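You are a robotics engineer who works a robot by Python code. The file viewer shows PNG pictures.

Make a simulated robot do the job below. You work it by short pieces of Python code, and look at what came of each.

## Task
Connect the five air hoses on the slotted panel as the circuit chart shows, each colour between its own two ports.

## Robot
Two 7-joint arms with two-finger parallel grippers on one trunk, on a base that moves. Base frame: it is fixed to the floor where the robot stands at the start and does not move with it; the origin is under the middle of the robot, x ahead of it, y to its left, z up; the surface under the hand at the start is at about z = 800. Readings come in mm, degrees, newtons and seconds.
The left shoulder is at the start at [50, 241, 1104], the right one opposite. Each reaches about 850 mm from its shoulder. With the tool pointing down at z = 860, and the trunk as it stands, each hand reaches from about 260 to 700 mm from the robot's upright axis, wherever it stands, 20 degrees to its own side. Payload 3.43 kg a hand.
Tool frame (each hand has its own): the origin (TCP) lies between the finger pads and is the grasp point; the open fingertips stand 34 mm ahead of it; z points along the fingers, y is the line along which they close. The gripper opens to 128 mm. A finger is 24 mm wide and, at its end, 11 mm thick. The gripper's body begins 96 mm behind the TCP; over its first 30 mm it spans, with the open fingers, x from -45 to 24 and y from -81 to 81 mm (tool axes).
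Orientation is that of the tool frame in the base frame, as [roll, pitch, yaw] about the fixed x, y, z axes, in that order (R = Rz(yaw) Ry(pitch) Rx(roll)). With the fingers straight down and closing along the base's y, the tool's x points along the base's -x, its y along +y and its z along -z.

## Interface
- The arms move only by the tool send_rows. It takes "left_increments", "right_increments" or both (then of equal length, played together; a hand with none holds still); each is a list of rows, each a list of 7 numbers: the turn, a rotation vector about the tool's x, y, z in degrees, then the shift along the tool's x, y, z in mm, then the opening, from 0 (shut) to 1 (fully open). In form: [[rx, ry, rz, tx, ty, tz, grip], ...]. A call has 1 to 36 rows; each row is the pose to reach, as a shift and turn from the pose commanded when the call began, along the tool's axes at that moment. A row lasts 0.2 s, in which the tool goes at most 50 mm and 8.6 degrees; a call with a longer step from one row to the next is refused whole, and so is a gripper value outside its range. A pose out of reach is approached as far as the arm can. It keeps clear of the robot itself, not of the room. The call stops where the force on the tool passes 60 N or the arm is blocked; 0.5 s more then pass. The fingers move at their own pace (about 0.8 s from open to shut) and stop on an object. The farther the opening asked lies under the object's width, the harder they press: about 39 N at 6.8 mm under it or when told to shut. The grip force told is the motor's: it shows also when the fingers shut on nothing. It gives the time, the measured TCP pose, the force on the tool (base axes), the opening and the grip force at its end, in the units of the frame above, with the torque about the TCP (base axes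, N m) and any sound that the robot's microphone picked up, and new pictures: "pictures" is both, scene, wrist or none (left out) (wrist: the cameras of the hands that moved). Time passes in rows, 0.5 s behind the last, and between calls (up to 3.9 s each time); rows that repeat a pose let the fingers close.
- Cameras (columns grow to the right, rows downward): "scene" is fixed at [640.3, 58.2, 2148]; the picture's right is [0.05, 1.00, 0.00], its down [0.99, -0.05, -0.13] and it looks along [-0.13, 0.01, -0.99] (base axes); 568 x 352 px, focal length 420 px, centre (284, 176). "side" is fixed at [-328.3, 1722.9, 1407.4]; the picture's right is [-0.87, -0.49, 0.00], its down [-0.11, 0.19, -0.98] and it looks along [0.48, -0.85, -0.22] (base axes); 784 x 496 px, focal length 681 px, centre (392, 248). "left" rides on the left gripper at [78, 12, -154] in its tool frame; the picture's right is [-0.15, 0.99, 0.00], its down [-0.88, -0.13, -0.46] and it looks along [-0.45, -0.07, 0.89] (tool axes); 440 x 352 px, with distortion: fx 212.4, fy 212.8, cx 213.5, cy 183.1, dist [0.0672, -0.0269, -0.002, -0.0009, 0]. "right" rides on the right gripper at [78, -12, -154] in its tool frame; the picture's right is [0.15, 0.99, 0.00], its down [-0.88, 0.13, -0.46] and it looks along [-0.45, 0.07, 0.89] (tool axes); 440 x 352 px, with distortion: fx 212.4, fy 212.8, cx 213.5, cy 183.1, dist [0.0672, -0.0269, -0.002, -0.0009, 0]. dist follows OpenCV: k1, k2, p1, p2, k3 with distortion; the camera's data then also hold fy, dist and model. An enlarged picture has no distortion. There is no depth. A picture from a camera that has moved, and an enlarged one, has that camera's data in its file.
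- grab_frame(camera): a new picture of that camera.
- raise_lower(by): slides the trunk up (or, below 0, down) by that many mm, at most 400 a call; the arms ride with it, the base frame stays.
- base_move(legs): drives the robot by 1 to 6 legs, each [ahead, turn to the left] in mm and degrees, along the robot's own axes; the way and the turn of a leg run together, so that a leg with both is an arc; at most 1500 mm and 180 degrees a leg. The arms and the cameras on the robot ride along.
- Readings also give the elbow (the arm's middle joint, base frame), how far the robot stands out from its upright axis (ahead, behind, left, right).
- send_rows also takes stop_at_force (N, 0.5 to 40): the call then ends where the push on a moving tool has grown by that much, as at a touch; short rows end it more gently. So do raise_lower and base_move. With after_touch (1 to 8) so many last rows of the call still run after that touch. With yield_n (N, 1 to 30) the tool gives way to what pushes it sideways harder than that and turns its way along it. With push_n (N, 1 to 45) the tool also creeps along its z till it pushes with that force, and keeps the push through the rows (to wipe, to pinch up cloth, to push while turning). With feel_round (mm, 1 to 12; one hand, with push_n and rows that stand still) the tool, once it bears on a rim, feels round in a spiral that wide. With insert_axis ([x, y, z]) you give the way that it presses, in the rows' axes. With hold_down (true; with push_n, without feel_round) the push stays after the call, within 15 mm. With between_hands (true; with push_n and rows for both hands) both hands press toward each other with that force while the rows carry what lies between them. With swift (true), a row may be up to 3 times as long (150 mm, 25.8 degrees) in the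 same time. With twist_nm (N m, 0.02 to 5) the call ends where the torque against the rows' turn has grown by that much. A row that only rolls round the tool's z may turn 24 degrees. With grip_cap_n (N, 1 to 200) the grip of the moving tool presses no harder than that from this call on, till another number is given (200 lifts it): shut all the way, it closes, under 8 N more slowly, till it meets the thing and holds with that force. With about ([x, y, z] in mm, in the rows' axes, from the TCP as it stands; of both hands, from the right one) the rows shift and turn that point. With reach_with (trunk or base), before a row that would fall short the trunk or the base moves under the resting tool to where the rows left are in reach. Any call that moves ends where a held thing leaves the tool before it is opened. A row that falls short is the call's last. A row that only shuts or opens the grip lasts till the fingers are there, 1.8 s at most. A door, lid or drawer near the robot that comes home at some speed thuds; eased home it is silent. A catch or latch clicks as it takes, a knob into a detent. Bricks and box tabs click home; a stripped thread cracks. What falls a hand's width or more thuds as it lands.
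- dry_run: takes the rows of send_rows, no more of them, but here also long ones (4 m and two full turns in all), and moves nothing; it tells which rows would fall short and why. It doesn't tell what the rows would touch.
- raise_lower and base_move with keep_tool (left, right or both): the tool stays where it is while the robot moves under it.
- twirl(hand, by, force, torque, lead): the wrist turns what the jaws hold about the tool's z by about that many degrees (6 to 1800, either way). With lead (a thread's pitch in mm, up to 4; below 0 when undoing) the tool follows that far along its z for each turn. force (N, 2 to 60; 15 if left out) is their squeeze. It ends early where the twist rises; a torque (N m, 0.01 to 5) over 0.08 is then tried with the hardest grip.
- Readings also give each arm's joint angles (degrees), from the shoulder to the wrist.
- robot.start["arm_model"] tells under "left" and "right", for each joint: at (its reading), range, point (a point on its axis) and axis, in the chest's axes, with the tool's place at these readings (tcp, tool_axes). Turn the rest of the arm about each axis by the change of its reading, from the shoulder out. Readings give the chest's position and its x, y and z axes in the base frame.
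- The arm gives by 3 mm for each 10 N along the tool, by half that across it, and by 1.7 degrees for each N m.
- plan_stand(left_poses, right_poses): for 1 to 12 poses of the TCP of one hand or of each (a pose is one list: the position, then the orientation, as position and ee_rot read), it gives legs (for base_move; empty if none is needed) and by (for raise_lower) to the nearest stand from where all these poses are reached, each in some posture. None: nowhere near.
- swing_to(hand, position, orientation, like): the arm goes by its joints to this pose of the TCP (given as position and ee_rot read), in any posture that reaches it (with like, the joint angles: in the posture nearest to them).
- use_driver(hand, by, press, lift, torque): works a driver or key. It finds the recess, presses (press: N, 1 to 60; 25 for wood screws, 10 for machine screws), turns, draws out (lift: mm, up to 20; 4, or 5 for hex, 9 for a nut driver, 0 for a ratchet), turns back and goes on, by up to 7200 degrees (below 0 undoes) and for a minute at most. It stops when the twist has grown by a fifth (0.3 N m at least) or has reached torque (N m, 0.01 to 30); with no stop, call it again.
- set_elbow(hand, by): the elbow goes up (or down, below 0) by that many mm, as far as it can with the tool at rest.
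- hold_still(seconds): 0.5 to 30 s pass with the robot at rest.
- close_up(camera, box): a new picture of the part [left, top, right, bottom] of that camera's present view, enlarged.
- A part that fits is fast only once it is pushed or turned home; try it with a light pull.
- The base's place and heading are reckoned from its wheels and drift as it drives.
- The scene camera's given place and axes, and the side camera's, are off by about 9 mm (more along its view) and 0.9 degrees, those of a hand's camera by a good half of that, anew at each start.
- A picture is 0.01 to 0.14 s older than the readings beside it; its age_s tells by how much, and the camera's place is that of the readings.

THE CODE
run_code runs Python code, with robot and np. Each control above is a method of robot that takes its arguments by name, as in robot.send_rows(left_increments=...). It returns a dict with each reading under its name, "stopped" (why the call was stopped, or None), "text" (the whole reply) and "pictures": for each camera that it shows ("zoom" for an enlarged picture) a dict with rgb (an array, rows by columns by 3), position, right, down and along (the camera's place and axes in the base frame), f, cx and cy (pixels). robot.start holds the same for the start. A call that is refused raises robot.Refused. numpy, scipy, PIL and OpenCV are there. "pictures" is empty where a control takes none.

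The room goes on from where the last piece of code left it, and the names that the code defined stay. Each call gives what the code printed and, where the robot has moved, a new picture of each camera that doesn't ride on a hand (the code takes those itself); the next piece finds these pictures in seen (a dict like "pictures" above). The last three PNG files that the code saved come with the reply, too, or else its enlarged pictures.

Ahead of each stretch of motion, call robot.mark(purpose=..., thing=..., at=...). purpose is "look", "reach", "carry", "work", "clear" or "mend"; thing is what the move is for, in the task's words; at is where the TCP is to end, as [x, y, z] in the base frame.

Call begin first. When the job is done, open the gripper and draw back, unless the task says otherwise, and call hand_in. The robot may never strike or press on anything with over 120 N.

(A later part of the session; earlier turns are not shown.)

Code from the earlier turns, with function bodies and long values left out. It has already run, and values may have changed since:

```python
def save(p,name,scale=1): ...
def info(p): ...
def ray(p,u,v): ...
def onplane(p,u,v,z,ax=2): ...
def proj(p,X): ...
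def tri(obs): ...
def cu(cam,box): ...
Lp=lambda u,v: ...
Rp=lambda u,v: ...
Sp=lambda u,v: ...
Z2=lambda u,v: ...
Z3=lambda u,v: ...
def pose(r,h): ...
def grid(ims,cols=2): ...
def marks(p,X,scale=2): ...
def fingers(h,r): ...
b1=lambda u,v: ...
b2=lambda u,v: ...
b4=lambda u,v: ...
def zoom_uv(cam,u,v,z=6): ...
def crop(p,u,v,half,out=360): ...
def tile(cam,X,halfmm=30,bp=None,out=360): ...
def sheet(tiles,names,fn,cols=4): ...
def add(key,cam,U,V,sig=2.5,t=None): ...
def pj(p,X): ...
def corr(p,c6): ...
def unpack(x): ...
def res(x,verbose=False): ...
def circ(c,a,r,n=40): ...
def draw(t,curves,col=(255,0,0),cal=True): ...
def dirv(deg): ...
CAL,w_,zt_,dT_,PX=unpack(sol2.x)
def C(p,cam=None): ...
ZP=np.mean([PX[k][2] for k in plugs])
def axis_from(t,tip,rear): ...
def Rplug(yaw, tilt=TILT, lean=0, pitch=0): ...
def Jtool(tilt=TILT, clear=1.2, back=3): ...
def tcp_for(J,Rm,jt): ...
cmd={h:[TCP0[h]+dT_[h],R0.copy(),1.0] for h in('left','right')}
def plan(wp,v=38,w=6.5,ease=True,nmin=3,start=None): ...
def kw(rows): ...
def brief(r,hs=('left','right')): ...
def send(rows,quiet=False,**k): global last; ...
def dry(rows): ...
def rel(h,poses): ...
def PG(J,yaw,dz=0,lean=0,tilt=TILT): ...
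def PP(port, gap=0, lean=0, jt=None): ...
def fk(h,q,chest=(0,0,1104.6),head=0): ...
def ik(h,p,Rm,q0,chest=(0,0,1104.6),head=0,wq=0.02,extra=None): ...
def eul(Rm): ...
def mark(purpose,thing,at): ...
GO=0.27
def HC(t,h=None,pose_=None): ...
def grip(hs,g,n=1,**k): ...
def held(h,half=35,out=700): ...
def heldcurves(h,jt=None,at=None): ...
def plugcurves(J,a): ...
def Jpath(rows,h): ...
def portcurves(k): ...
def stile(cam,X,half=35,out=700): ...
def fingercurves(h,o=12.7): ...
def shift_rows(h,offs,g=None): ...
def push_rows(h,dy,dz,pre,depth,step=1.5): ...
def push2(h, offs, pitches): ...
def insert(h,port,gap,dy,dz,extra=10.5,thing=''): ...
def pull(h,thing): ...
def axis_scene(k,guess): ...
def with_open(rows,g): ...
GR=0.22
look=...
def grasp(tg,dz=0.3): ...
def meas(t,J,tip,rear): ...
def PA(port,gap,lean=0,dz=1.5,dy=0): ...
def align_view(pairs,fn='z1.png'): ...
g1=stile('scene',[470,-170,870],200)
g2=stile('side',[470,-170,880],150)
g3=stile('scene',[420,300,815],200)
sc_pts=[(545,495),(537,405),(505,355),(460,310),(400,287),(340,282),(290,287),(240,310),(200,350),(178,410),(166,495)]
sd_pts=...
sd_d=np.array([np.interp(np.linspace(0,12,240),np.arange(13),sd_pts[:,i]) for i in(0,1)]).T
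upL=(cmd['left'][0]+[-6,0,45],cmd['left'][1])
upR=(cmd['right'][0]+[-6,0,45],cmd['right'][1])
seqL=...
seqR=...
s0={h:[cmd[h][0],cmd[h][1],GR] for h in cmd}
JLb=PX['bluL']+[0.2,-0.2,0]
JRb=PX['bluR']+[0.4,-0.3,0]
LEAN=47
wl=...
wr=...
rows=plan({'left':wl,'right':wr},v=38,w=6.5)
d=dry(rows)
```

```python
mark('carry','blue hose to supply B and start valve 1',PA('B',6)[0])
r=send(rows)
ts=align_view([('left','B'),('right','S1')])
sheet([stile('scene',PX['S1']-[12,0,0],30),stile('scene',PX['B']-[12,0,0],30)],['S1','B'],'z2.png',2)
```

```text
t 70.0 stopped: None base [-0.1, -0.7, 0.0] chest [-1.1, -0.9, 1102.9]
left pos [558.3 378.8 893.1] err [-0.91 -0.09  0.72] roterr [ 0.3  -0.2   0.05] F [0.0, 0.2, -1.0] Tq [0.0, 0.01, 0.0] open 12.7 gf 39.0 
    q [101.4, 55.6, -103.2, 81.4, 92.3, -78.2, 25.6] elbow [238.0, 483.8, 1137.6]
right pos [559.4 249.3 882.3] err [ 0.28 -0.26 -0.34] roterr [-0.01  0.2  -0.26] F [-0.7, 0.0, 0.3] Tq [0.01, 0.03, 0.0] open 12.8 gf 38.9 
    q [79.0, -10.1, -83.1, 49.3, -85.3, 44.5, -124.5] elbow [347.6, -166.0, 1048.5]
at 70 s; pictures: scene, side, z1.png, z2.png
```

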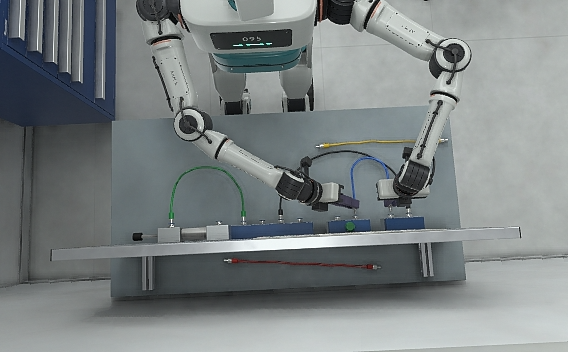

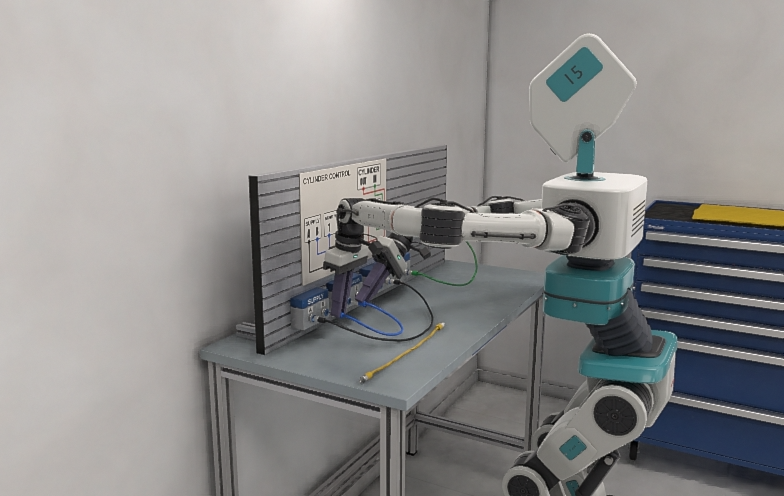

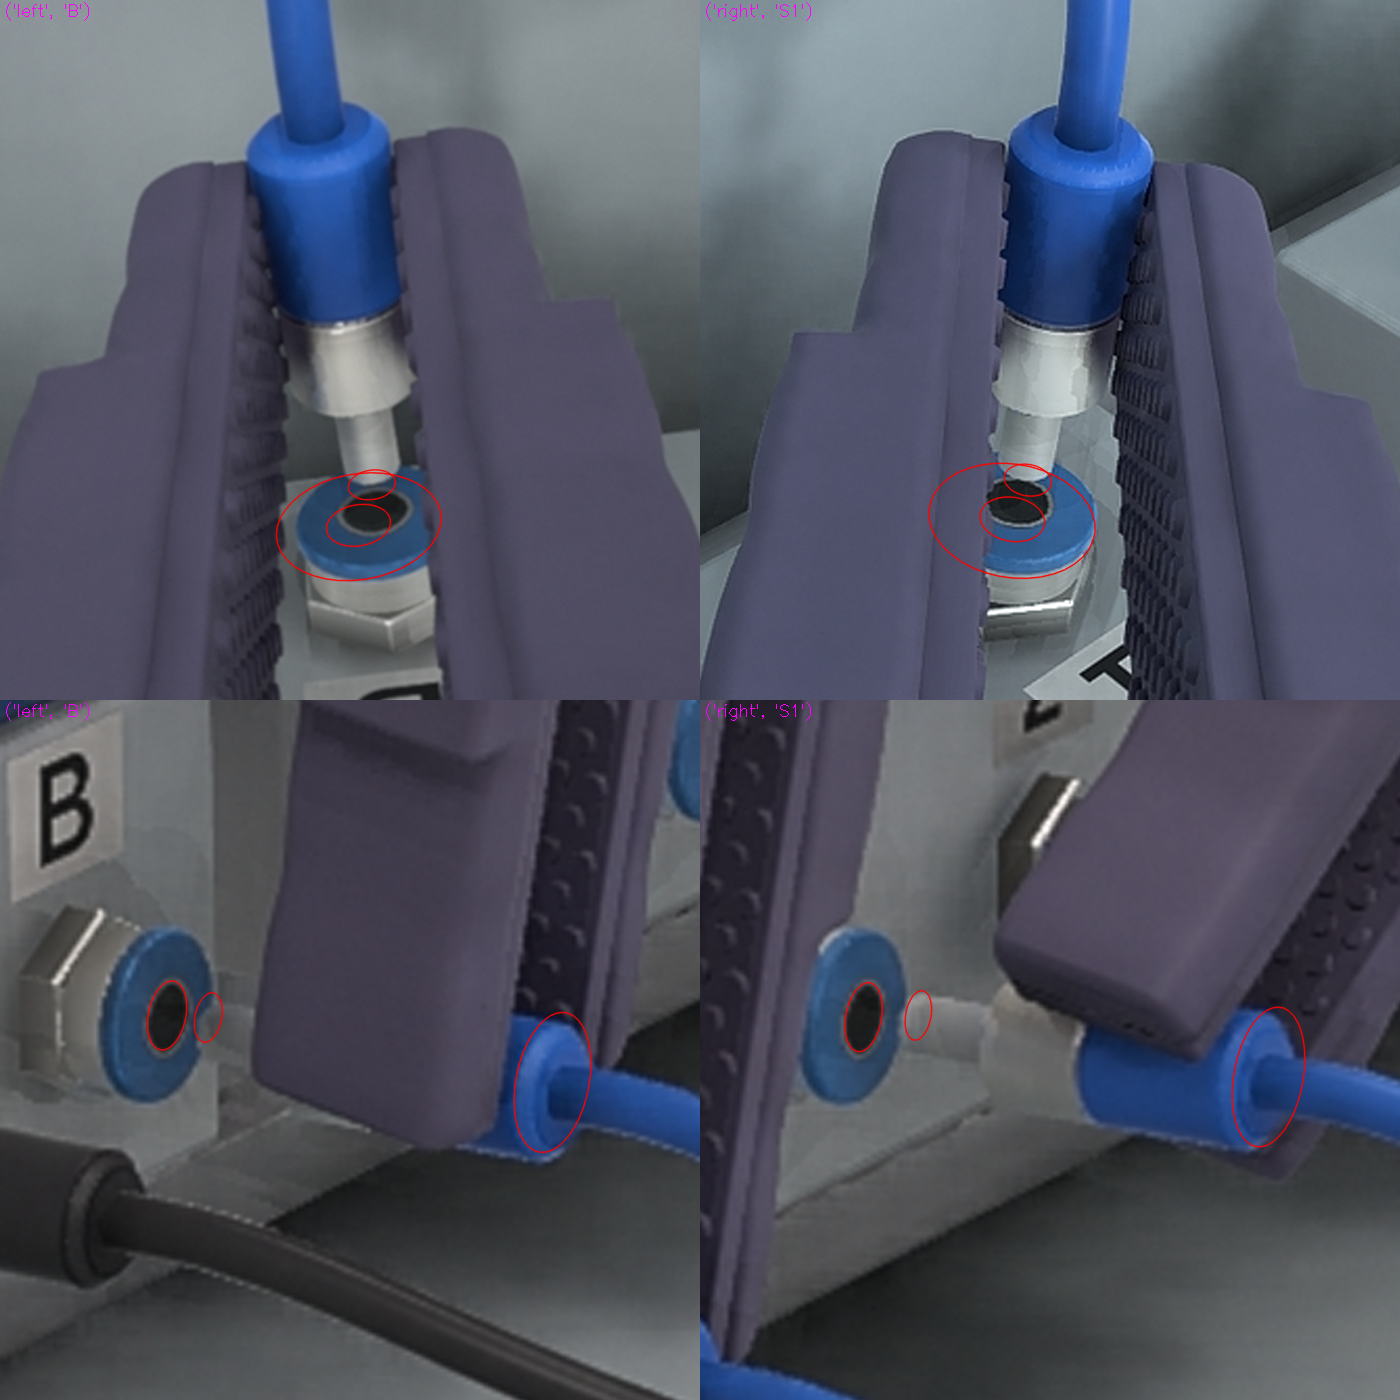

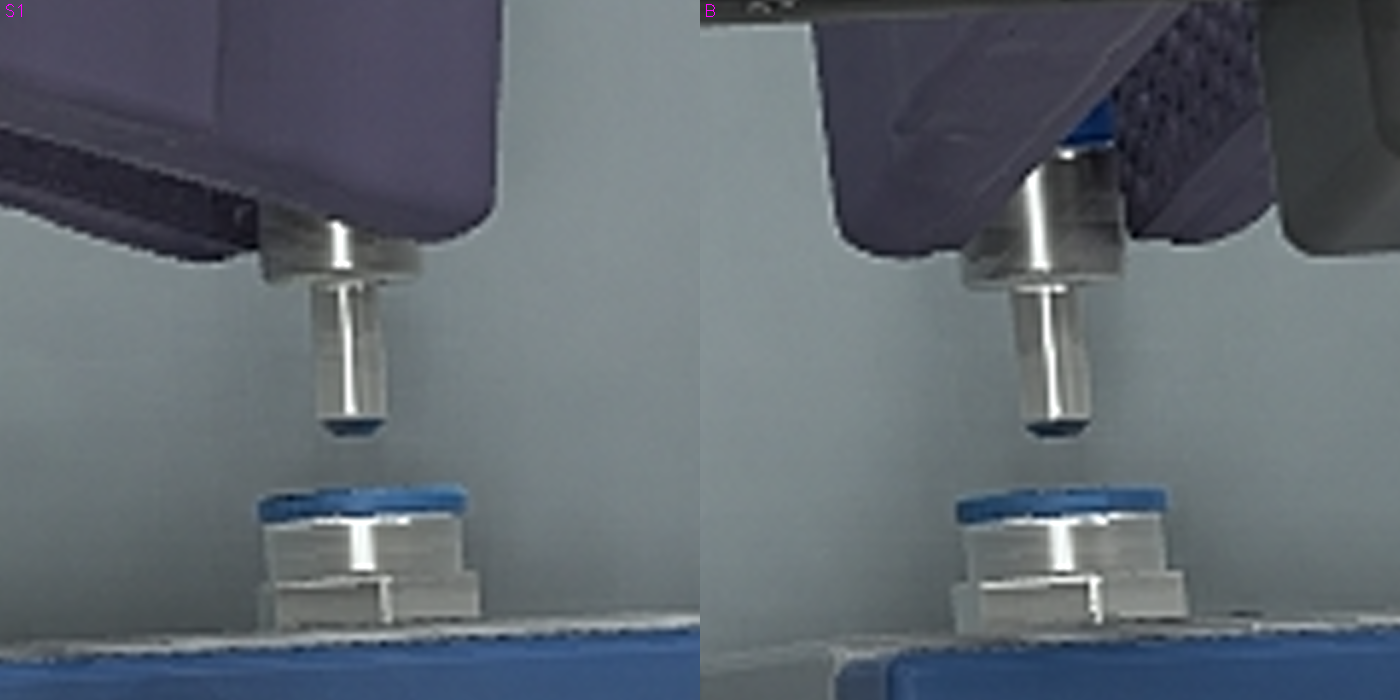

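```python
r1=insert('left','B',4.8,0.1,0.0,extra=10.5,thing='push the blue plug into supply port B')
if r1.get('heard'): 
    r=pull('left','light pull on the blue plug in supply port B')
    # reach check for the leaning right hand
    d=dry({'right':push2('right',[[10,0,0],[20,0,0],[27.5,0.5,-0.3]],[0,0.7,1.5])})
    if 'every row' in d['text']:
        r2=insert('right','S1',4.8,0.5,-0.3,extra=10,thing='push the blue plug into start valve port 1')
        if r2.get('heard'): r=pull('right','light pull on the blue plug in start valve port 1')
sheet([held('left'),held('right'),stile('scene',PX['B']-[12,0,0],30),stile('scene',PX['S1']-[12,0,0],30)],['L','R','B','S1'],'z1.png',2)
```

```text
t 73.2 stopped: None base [-0.2, -0.7, 0.0] chest [-1.9, -0.4, 1105.2]
left pos [578.6 379.3 893.1] err [-7.63  0.31  0.94] roterr [ 0.2   1.3  -0.26] F [-16.2, -0.4, 2.0] Tq [-0.02, 0.43, -0.03] open 12.7 gf 38.6 
    q [100.7, 52.1, -103.6, 75.4, 93.6, -77.5, 22.7] elbow [250.9, 472.5, 1138.8]
heard snap
t 74.3 stopped: None base [0.1, -0.7, 0.0] chest [0.5, 0.1, 1105.1]
left pos [578.1 379.5 893. ] err [4.84 0.51 0.55] roterr [ 0.1  -0.9  -0.18] F [9.2, 0.3, 0.0] Tq [-0.02, -0.3, -0.01] open 12.7 gf 39.0 
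    q [100.8, 53.0, -103.2, 76.7, 93.2, -77.3, 23.1] elbow [252.0, 476.0, 1139.1]
heard None
every row is in reach
t 77.6 stopped: None base [-0.2, -0.7, 0.0] chest [0.0, -1.0, 1104.6]
right pos [579.5 247.6 880.7] err [-6.39 -2.46 -1.42] roterr [-0.28  1.23  0.72] F [-15.3, -6.1, 3.1] Tq [-0.06, 0.27, 0.15] open 12.8 gf 39.0 
    q [78.7, -14.3, -80.0, 38.7, -81.7, 47.2, -134.5] elbow [337.9, -145.1, 1050.0]
heard snap
t 78.7 stopped: None base [0.0, -0.7, 0.0] chest [1.6, -0.9, 1103.5]
right pos [577.3 249.9 881.1] err [ 4.71 -0.16 -1.31] roterr [ 0.2  -0.93 -0.52] F [9.7, 4.9, -0.6] Tq [0.08, -0.19, -0.06] open 12.8 gf 38.6 
    q [78.7, -12.6, -81.3, 42.5, -83.4, 45.4, -130.3] elbow [342.3, -152.0, 1048.9]
heard None
at 79 s; pictures: scene, side, z1.png
```

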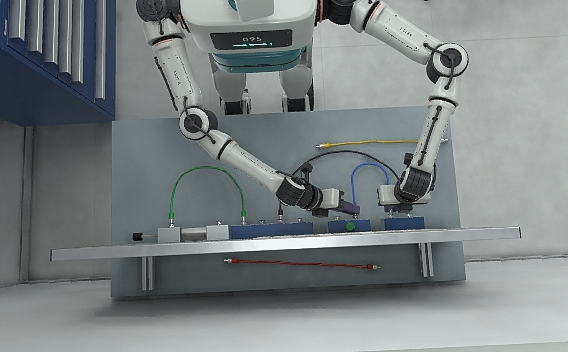

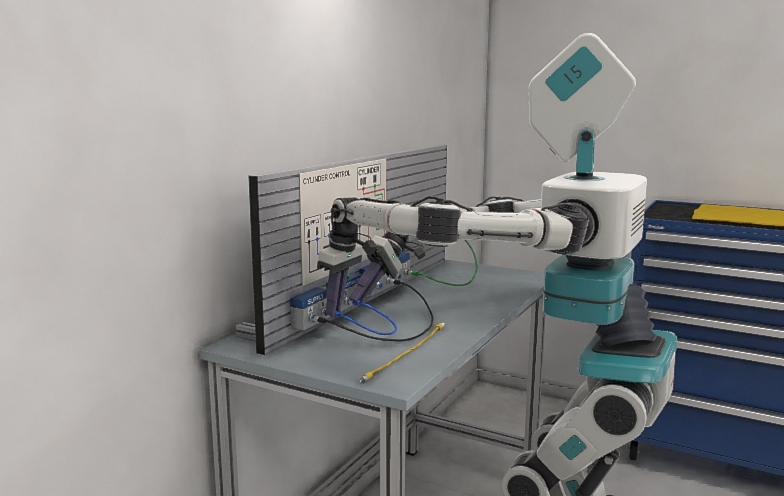

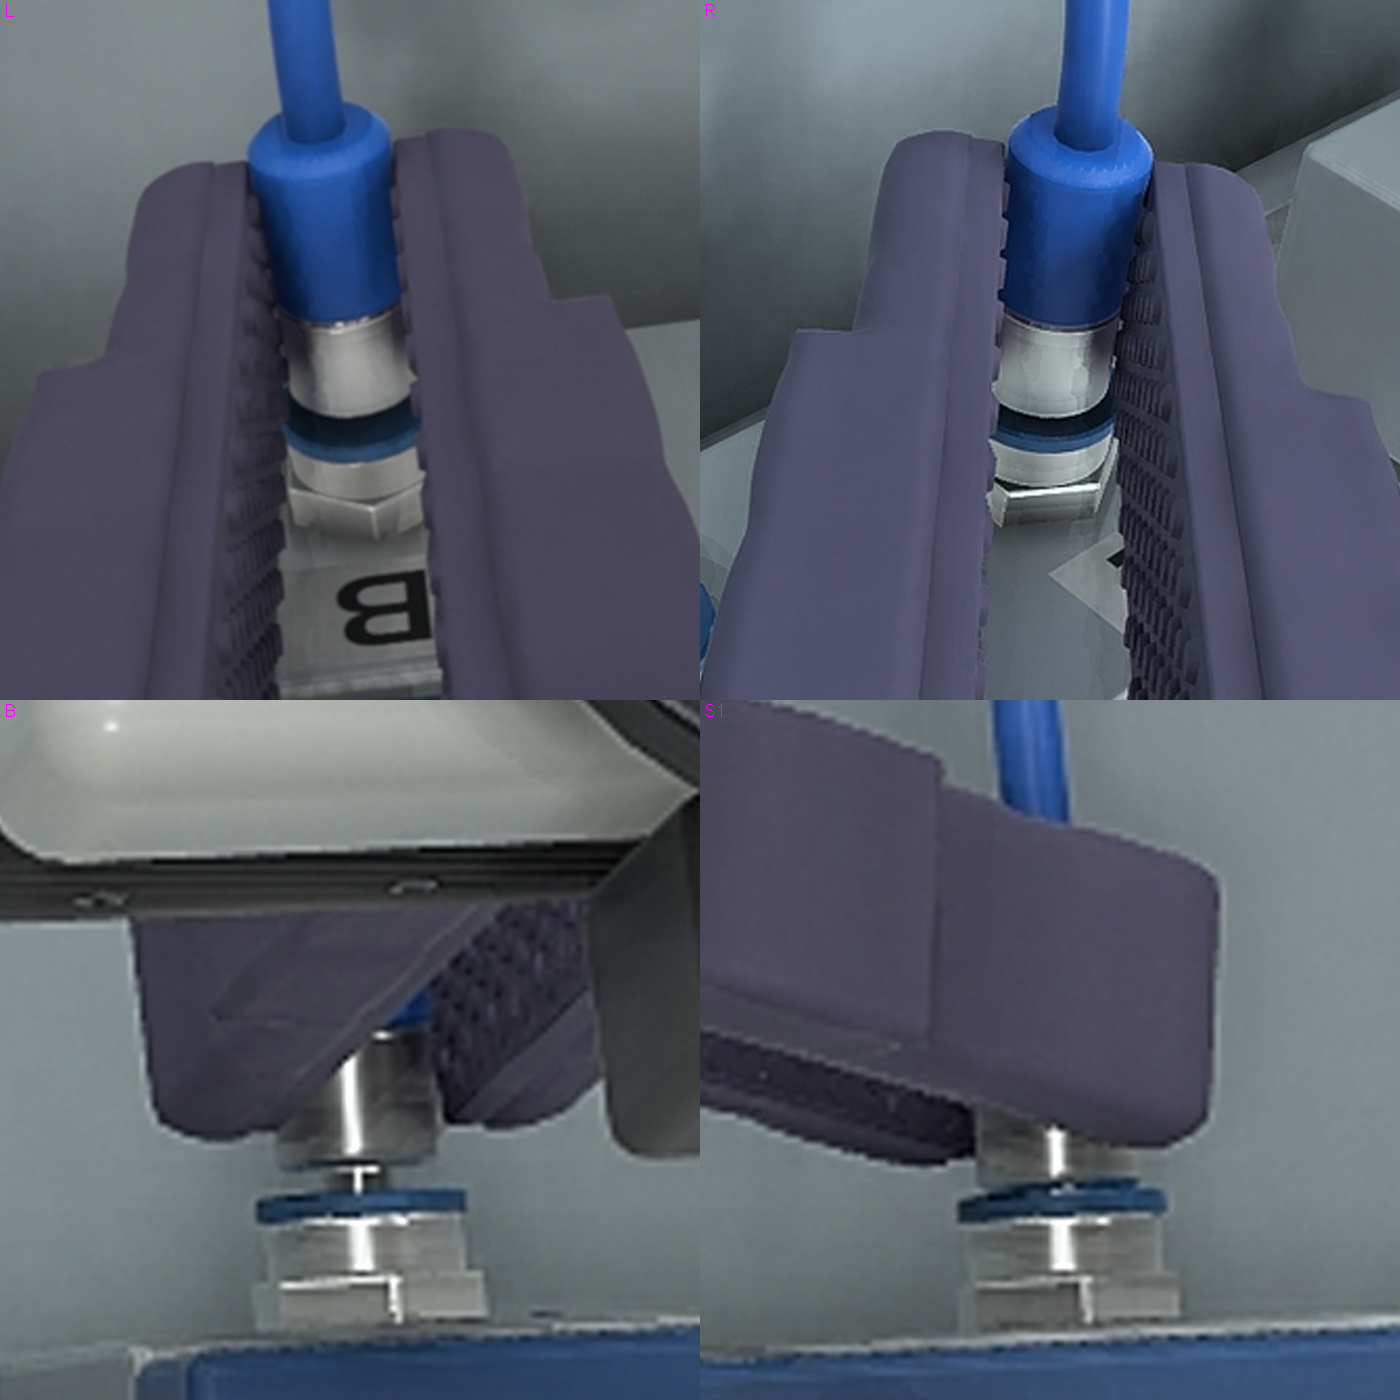

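```python
mark('work','press the blue plug fully home in supply port B',cmd['left'][0]+[7,0,0])
xs=np.array([4,8,11,13.5,15.5,17.5,17.5])
r=send({'left':push2('left',[[x,0,0] for x in xs],xs/17.5*2.6)},stop_at_force=38);print(r.get('heard'))
sheet([held('left'),stile('scene',PX['B']-[12,0,0],30)],['L','B'],'z1.png',2)
```

```text
t 80.3 stopped: None base [-0.2, -0.7, 0.0] chest [-1.8, -0.0, 1103.9]
left pos [579.3 378.4 892.8] err [-10.12  -0.59   0.74] roterr [-0.29  2.1  -0.26] F [-27.4, -1.2, 8.3] Tq [-0.05, 0.79, -0.01] open 12.7 gf 39.1 
    q [100.1, 51.8, -102.7, 74.5, 93.8, -78.1, 22.1] elbow [254.8, 474.2, 1136.9]
None
at 80 s; pictures: scene, side, z1.png
```

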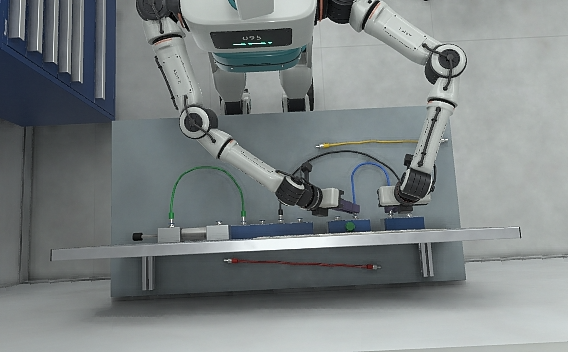

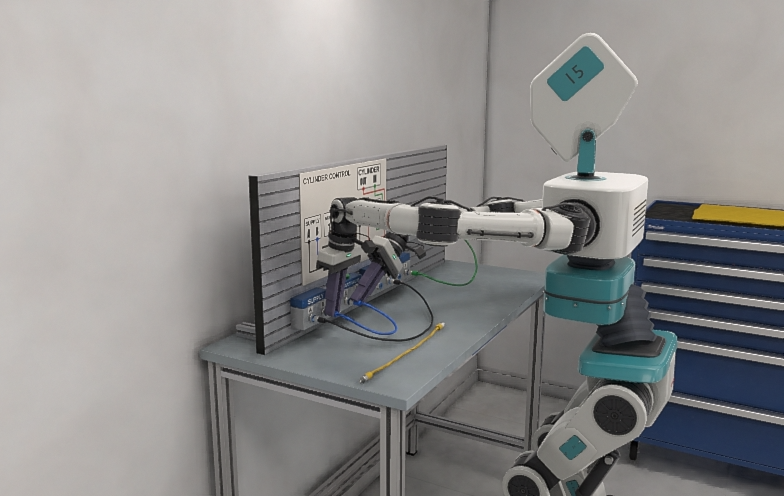

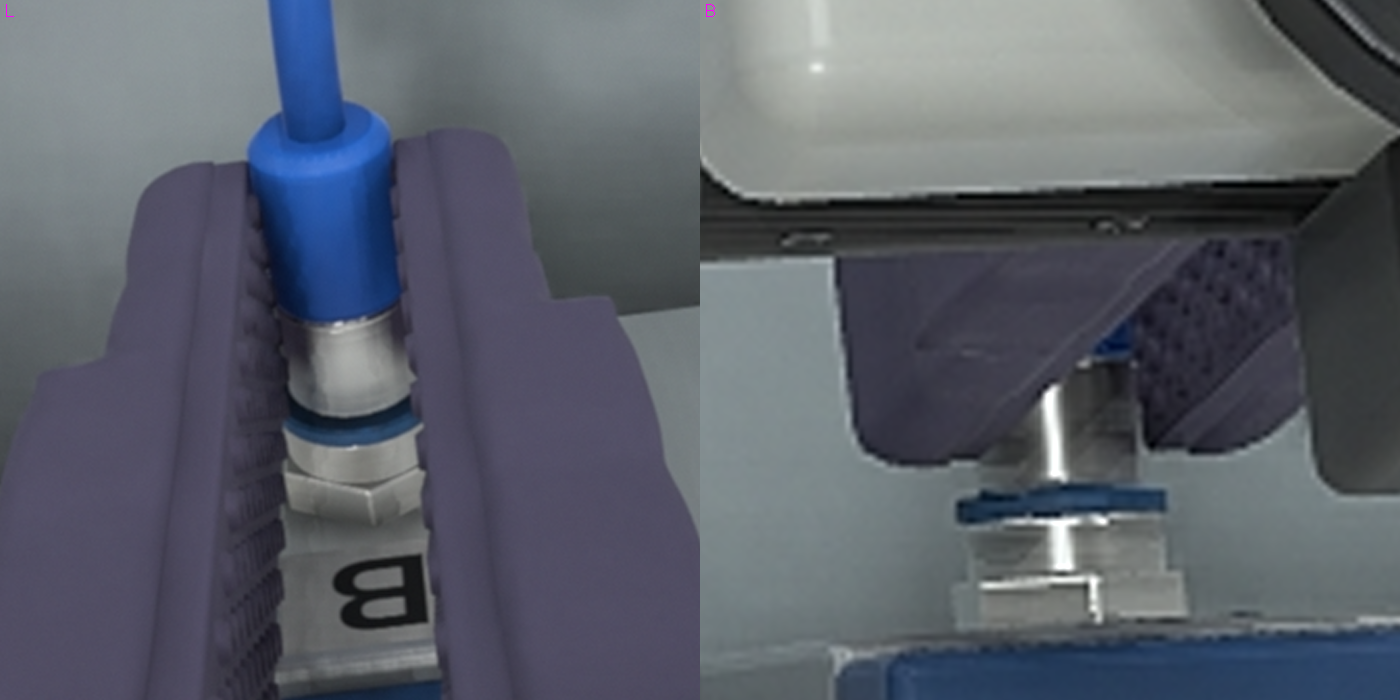

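```python
xs=np.array([4,8,11,13.5,15.5,17.5,17.5])
rows={'right':push2('right',[[x,0,0] for x in xs],xs/17.5*2.4),'left':push2('left',[[-10.5*f,0,0.5*f] for f in (.3,.6,.9,1,1,1,1)],[-2.1*f for f in (.3,.6,.9,1,1,1,1)])}
d=dry(rows)
if 'every row' in d['text']:
    mark('work','press the blue plug fully home in start valve port 1',cmd['right'][0]+[6,0,0])
    r=send(rows);print(r.get('heard'))
    sheet([stile('scene',PX['B']-[12,0,0],30),stile('scene',PX['S1']-[12,0,0],30),stile('scene',PX['A']-[12,0,0],30),stile('scene',PX['P1']-[12,0,0],30)],['B','S1','A','P1'],'z1.png',2)
    sheet([stile('scene',PX['P2']-[12,0,0],30),stile('scene',PX['IN']-[12,0,0],30),stile('scene',PX['yelL'],35),stile('scene',PX['yelR'],35)],['P2','IN','yL','yR'],'z2.png',2)
```

```text
every row is in reach
t 81.8 stopped: None base [-0.2, -0.8, 0.0] chest [-1.7, -0.2, 1104.8]
right pos [578.8 248.5 881.9] err [-10.45  -1.56  -0.16] roterr [-0.21  1.42  1.03] F [-21.1, -8.8, 1.2] Tq [-0.17, 0.52, 0.12] open 12.8 gf 39.0 
    q [78.6, -14.5, -79.8, 38.0, -81.5, 47.4, -135.5] elbow [341.7, -144.9, 1047.8]
left pos [579.2 378.2 892.7] err [-0.81 -0.79 -0.18] roterr [0.3  0.1  0.05] F [-0.5, 0.1, -3.5] Tq [0.03, 0.14, 0.06] open 12.7 gf 38.9 
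    q [100.1, 52.0, -102.6, 75.0, 93.3, -78.0, 22.5] elbow [254.5, 471.3, 1136.5]
None
at 82 s; pictures: scene, side, z1.png, z2.png
```

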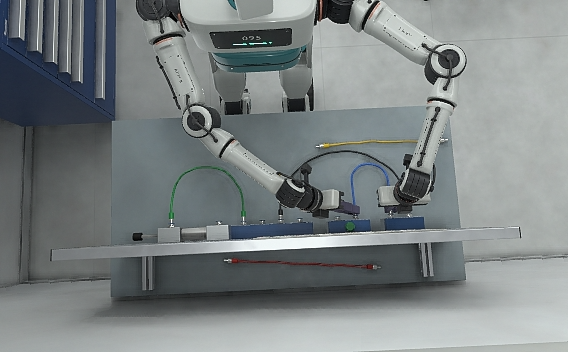

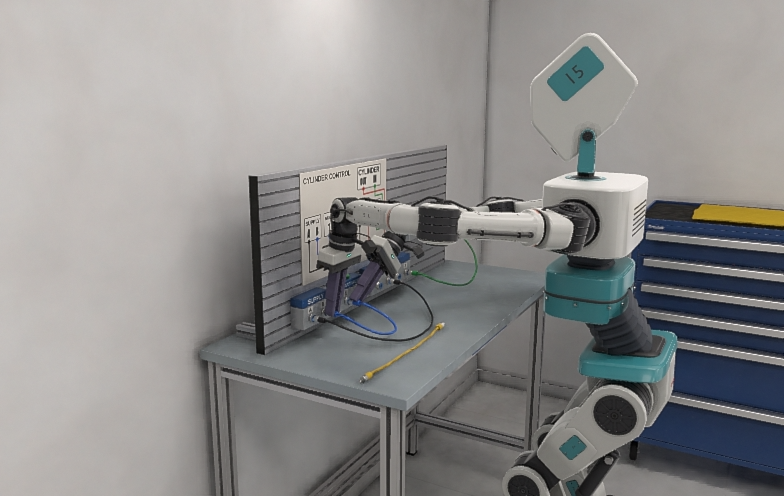

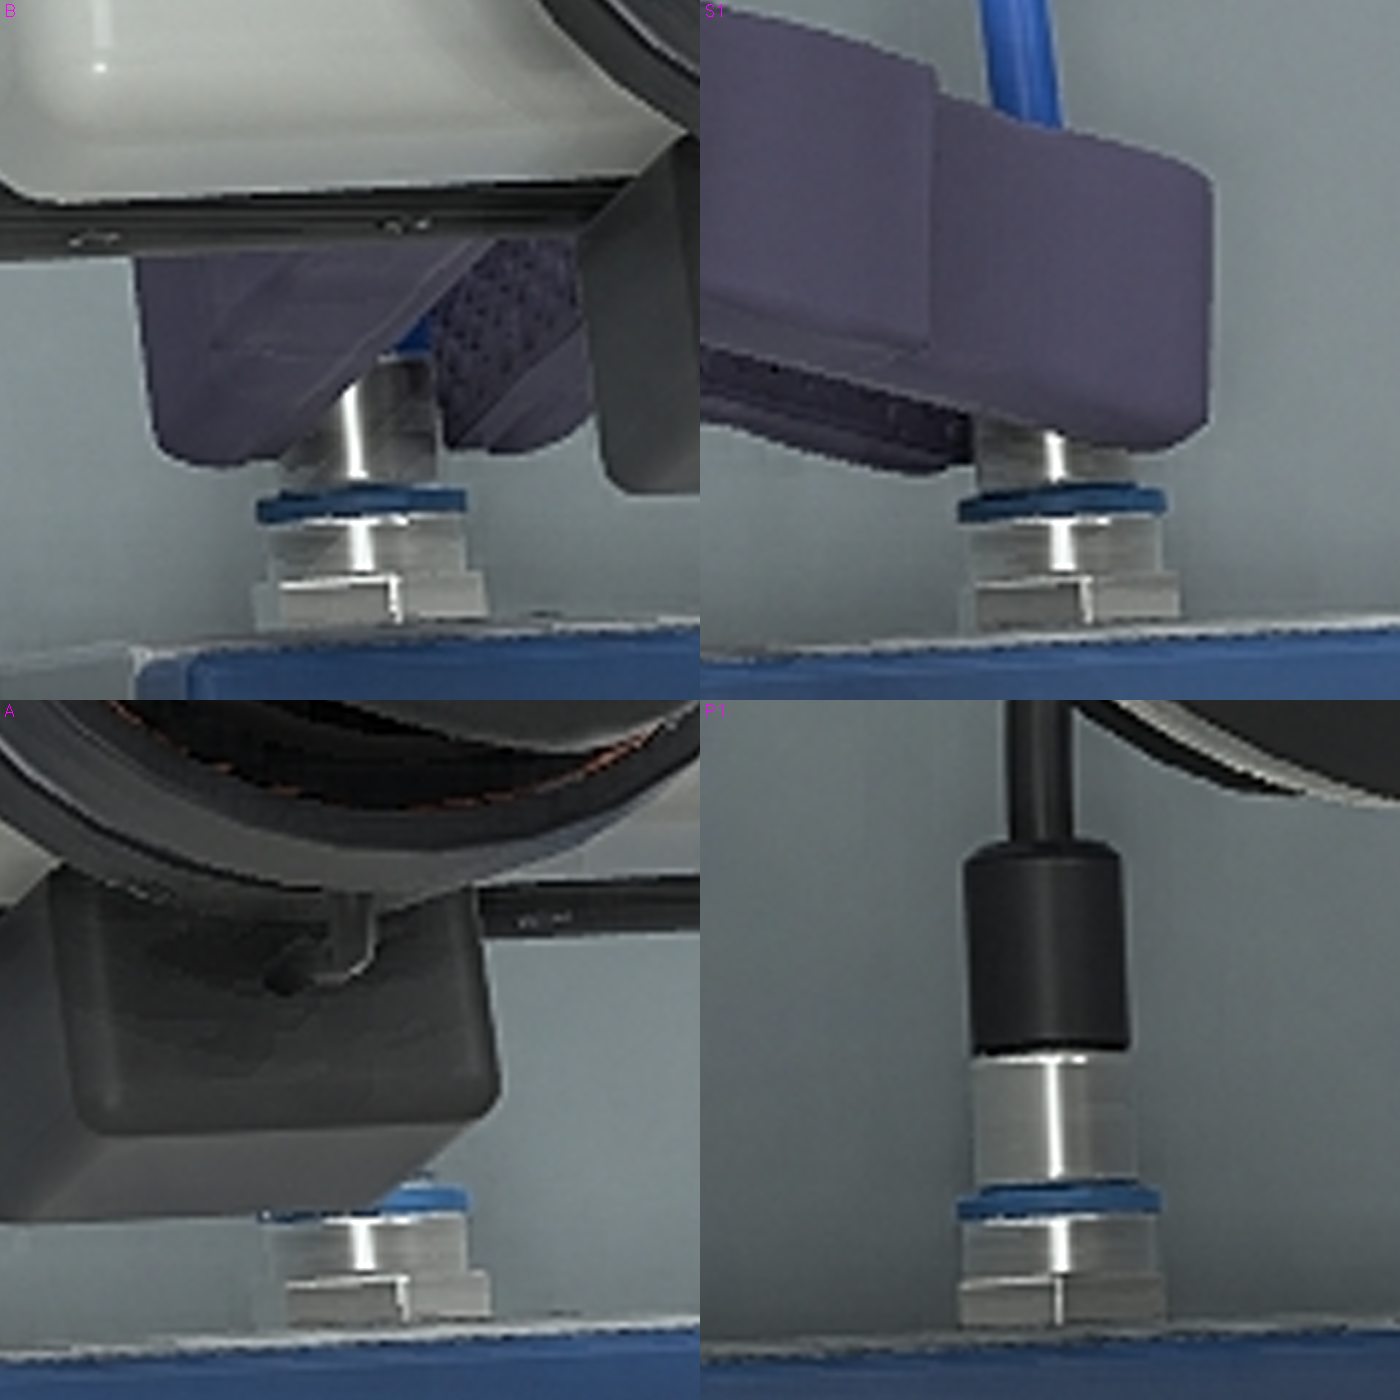

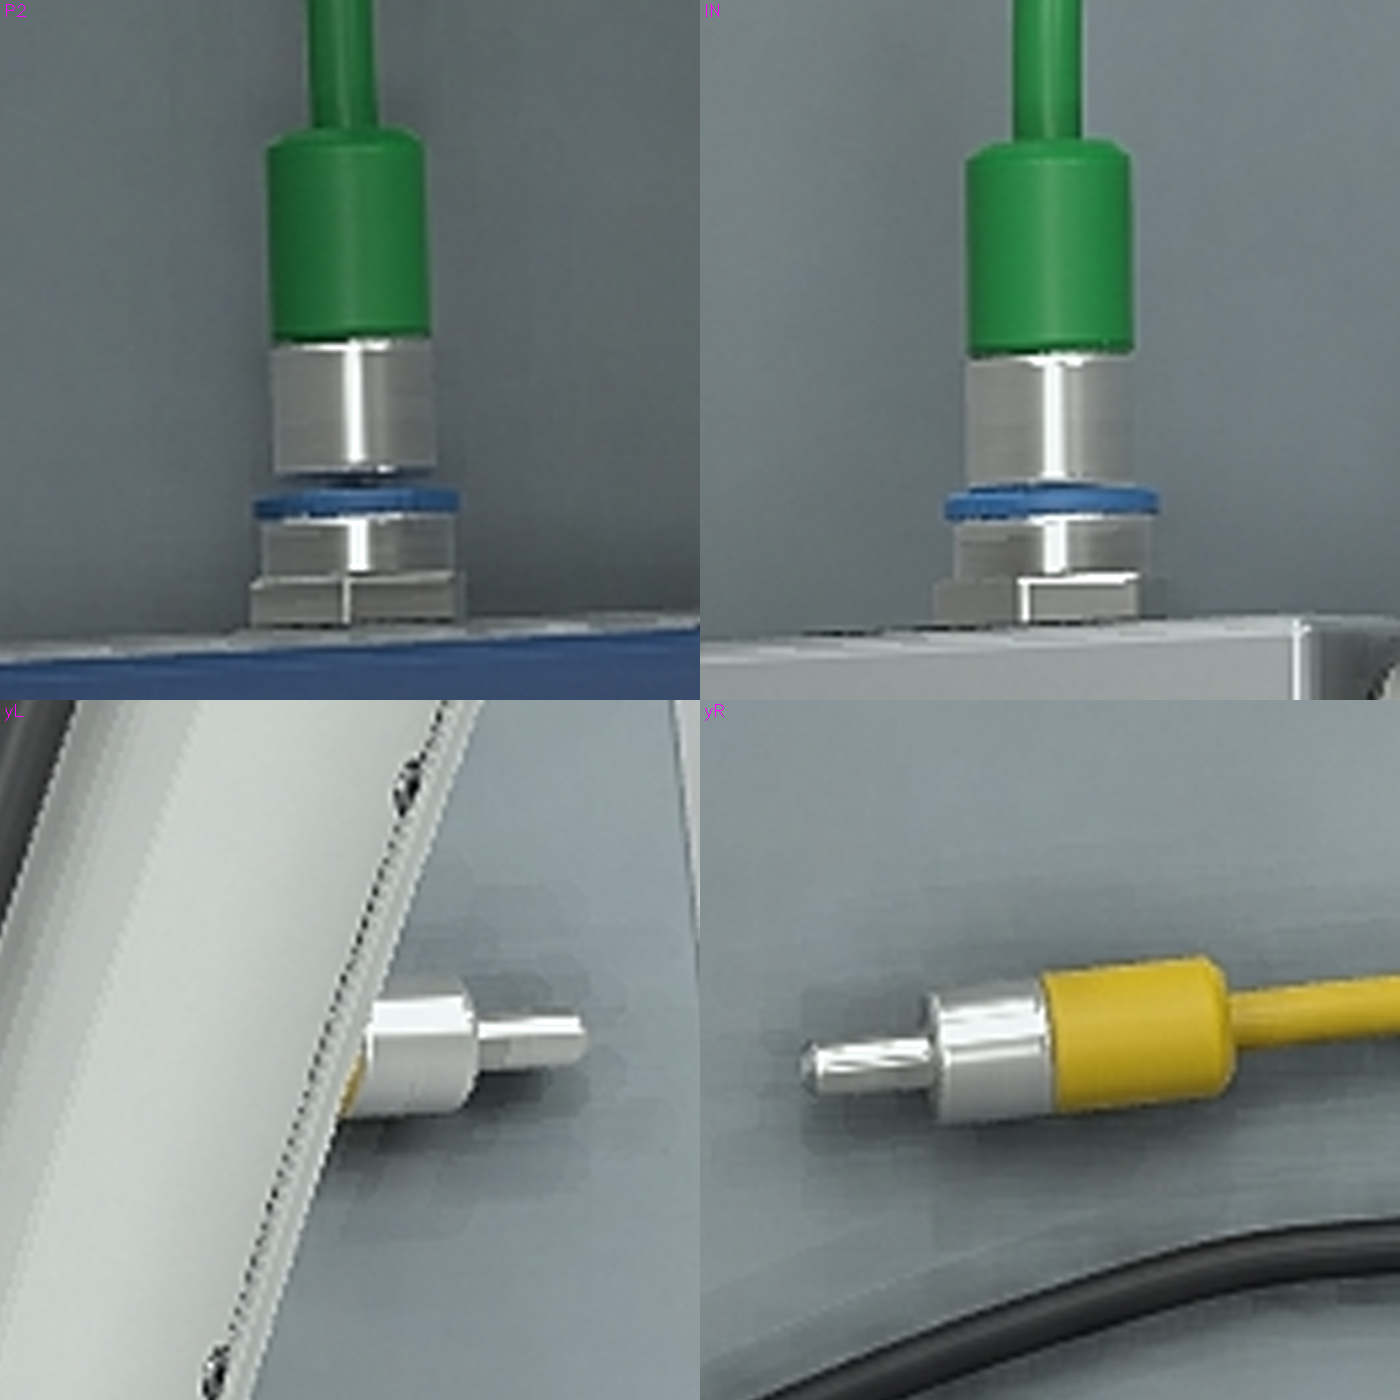

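```python
mark('clear','blue hose',cmd['left'][0]+[-6,0,40])
rr=push2('right',[[-5,0,0],[-10,0,0]],[-0.7,-1.4]);rr=np.vstack([rr,rr[-1]]);rr[-1,6]=GR
ll=np.zeros((3,7));ll[-1,6]=GR
r=send({'left':ll,'right':rr})
JLy=PX['yelL'].copy()
zr=cmd['right'][1][:,2]
wl=[(cmd['left'][0]+[-6,0,40],cmd['left'][1],GR),(*PG([470,470,920],35),GO),(*PG([378,558,875],82),GO),(*PG(JLy,90,20),GO)]
wr=[(cmd['right'][0]-35*zr+[-4,0,8],cmd['right'][1],GR),(*PG([480,150,930],-30,lean=25),GO),(*PG([385,60,925],-80,lean=2),GO),(*PG([370,50,ZP+100],-89),GO)]
rows=plan({'left':wl,'right':wr},v=38,w=6.8);print(len(rows['left']))
d=dry(rows)
if 'every row' in d['text']:
    mark('reach','left plug of the yellow hose',PG(JLy,90)[0])
    r=send(rows)
    tl=look('left',JLy,90)
    sheet([draw(tl,plugcurves(JLy,dirv(90)),cal=False)],['L'],'z1.png',1)
```

```text
t 83.2 stopped: None base [0.0, -0.7, 0.0] chest [-0.3, -0.2, 1104.4]
left pos [581.3 377.9 893.1] err [ 1.29 -1.09  0.22] roterr [ 0.2   0.1  -0.07] F [-1.0, 0.0, -0.4] Tq [-0.04, -0.02, -0.03] open 27.7 gf 0.0 
    q [100.1, 51.8, -102.5, 74.6, 93.3, -78.2, 22.4] elbow [254.7, 471.3, 1137.7]
right pos [579.2 250.5 880.9] err [-0.54  0.44 -1.37] roterr [-0.13 -0.19  0.04] F [-0.1, -0.3, 0.0] Tq [0.0, 0.0, 0.01] open 27.9 gf 0.0 
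    q [78.7, -13.8, -80.6, 40.0, -82.6, 46.3, -132.8] elbow [340.0, -146.6, 1049.0]
20
every row is in reach
t 87.6 stopped: None base [-0.1, -0.7, 0.0] chest [0.7, 0.5, 1107.1]
left pos [374.2 557.7 859.2] err [ 2.59 -0.26 -0.02] roterr [ 0.2  -0.2   0.16] F [0.0, -0.4, -0.1] Tq [0.0, -0.02, 0.01] open 34.6 gf 0.1 
    q [101.8, 89.2, -104.5, 99.6, 79.6, -89.1, 100.8] elbow [75.1, 550.5, 1105.6]
right pos [371.9  57.6 938.7] err [ 2.04 -0.63 -0.52] roterr [ 0.1  -0.2   0.03] F [0.2, 0.0, 0.3] Tq [0.01, 0.0, -0.01] open 34.7 gf 0.1 
    q [106.6, -3.6, -95.1, 87.1, -73.6, 94.8, -1.9] elbow [347.1, -204.3, 1192.2]
at 88 s; pictures: scene, side, z1.png
```

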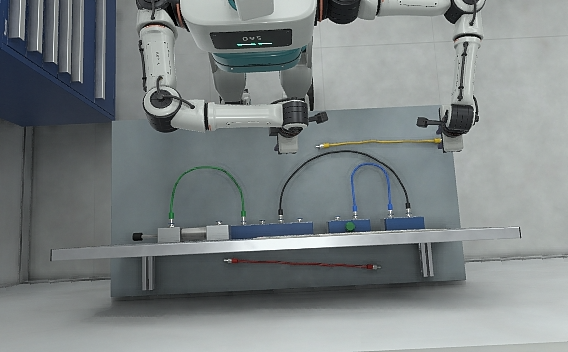

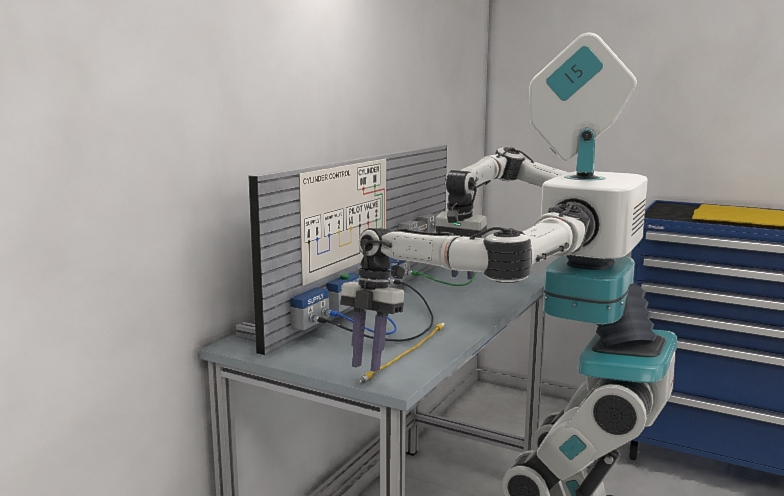

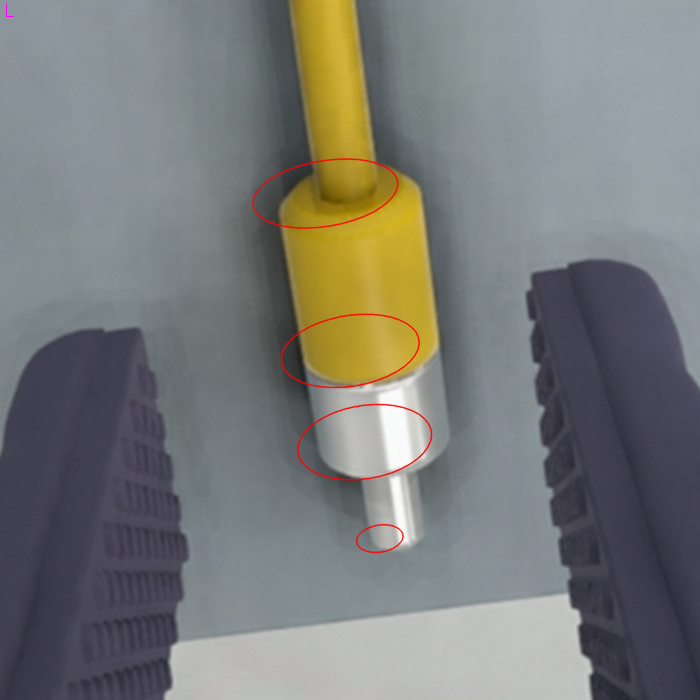

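```python
JLy,yy=meas(tl,(372,354),(397,538),(348,202))
r=grasp({'left':(JLy+[0.5,0,0],yy)},0.2)
if not r['stopped']:
    rows=plan({'left':[(*PG(JLy+[0,-12,3],yy),0),(*PG(JLy+[0,-140,3],90),0)]},v=22);d=dry(rows)
    if 'every row' in d['text']:
        mark('carry','slide the yellow hose toward the right hand',PG(JLy+[0,-140,3],90)[0])
        r=send(rows)
        Jg=np.array([370,54,ZP]);tr=look('right',Jg,-90,70)
        sheet([draw(tr,plugcurves(Jg,dirv(-90)),cal=False)],['R'],'z2.png',1)
```

```text
J [369.48 567.   809.54] yaw 89.7 len 39.9
t 89.1 stopped: None base [-0.1, -0.7, 0.0] chest [0.7, 0.5, 1107.1]
left pos [370.3 559.1 838.6] err [ 0.36  0.33 -0.82] roterr [ 0.1  -0.1   0.37] F [0.1, -0.2, 0.3] Tq [-0.04, 0.02, 0.01] open 34.6 gf 0.0 
    q [99.5, 89.3, -105.8, 99.5, 79.1, -85.6, 101.2] elbow [75.6, 550.7, 1103.4]
t 89.8 stopped: None base [-0.1, -0.7, 0.0] chest [0.7, 0.5, 1107.1]
left pos [370.3 559.1 838.4] err [ 0.36  0.33 -1.02] roterr [ 0.1  -0.1  -0.23] F [-0.5, -0.1, -0.2] Tq [0.0, 0.01, 0.01] open 12.7 gf 39.5 
    q [99.5, 89.4, -105.8, 99.6, 79.1, -85.5, 100.7] elbow [73.2, 550.4, 1106.0]
every row is in reach
t 92.0 stopped: None base [-0.1, -0.7, 0.0] chest [0.7, 0.5, 1107.1]
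left pos [369.3 416.2 840.8] err [-0.18 -2.57 -1.42] roterr [-0.2  -0.1  -0.02] F [-0.2, 0.0, -0.4] Tq [-0.01, -0.02, 0.04] open 12.7 gf 39.1 
    q [95.7, 80.3, -102.4, 118.0, 79.9, -89.6, 128.2] elbow [121.6, 542.3, 1107.2]
at 92 s; pictures: scene, side, z1.png, z2.png
```

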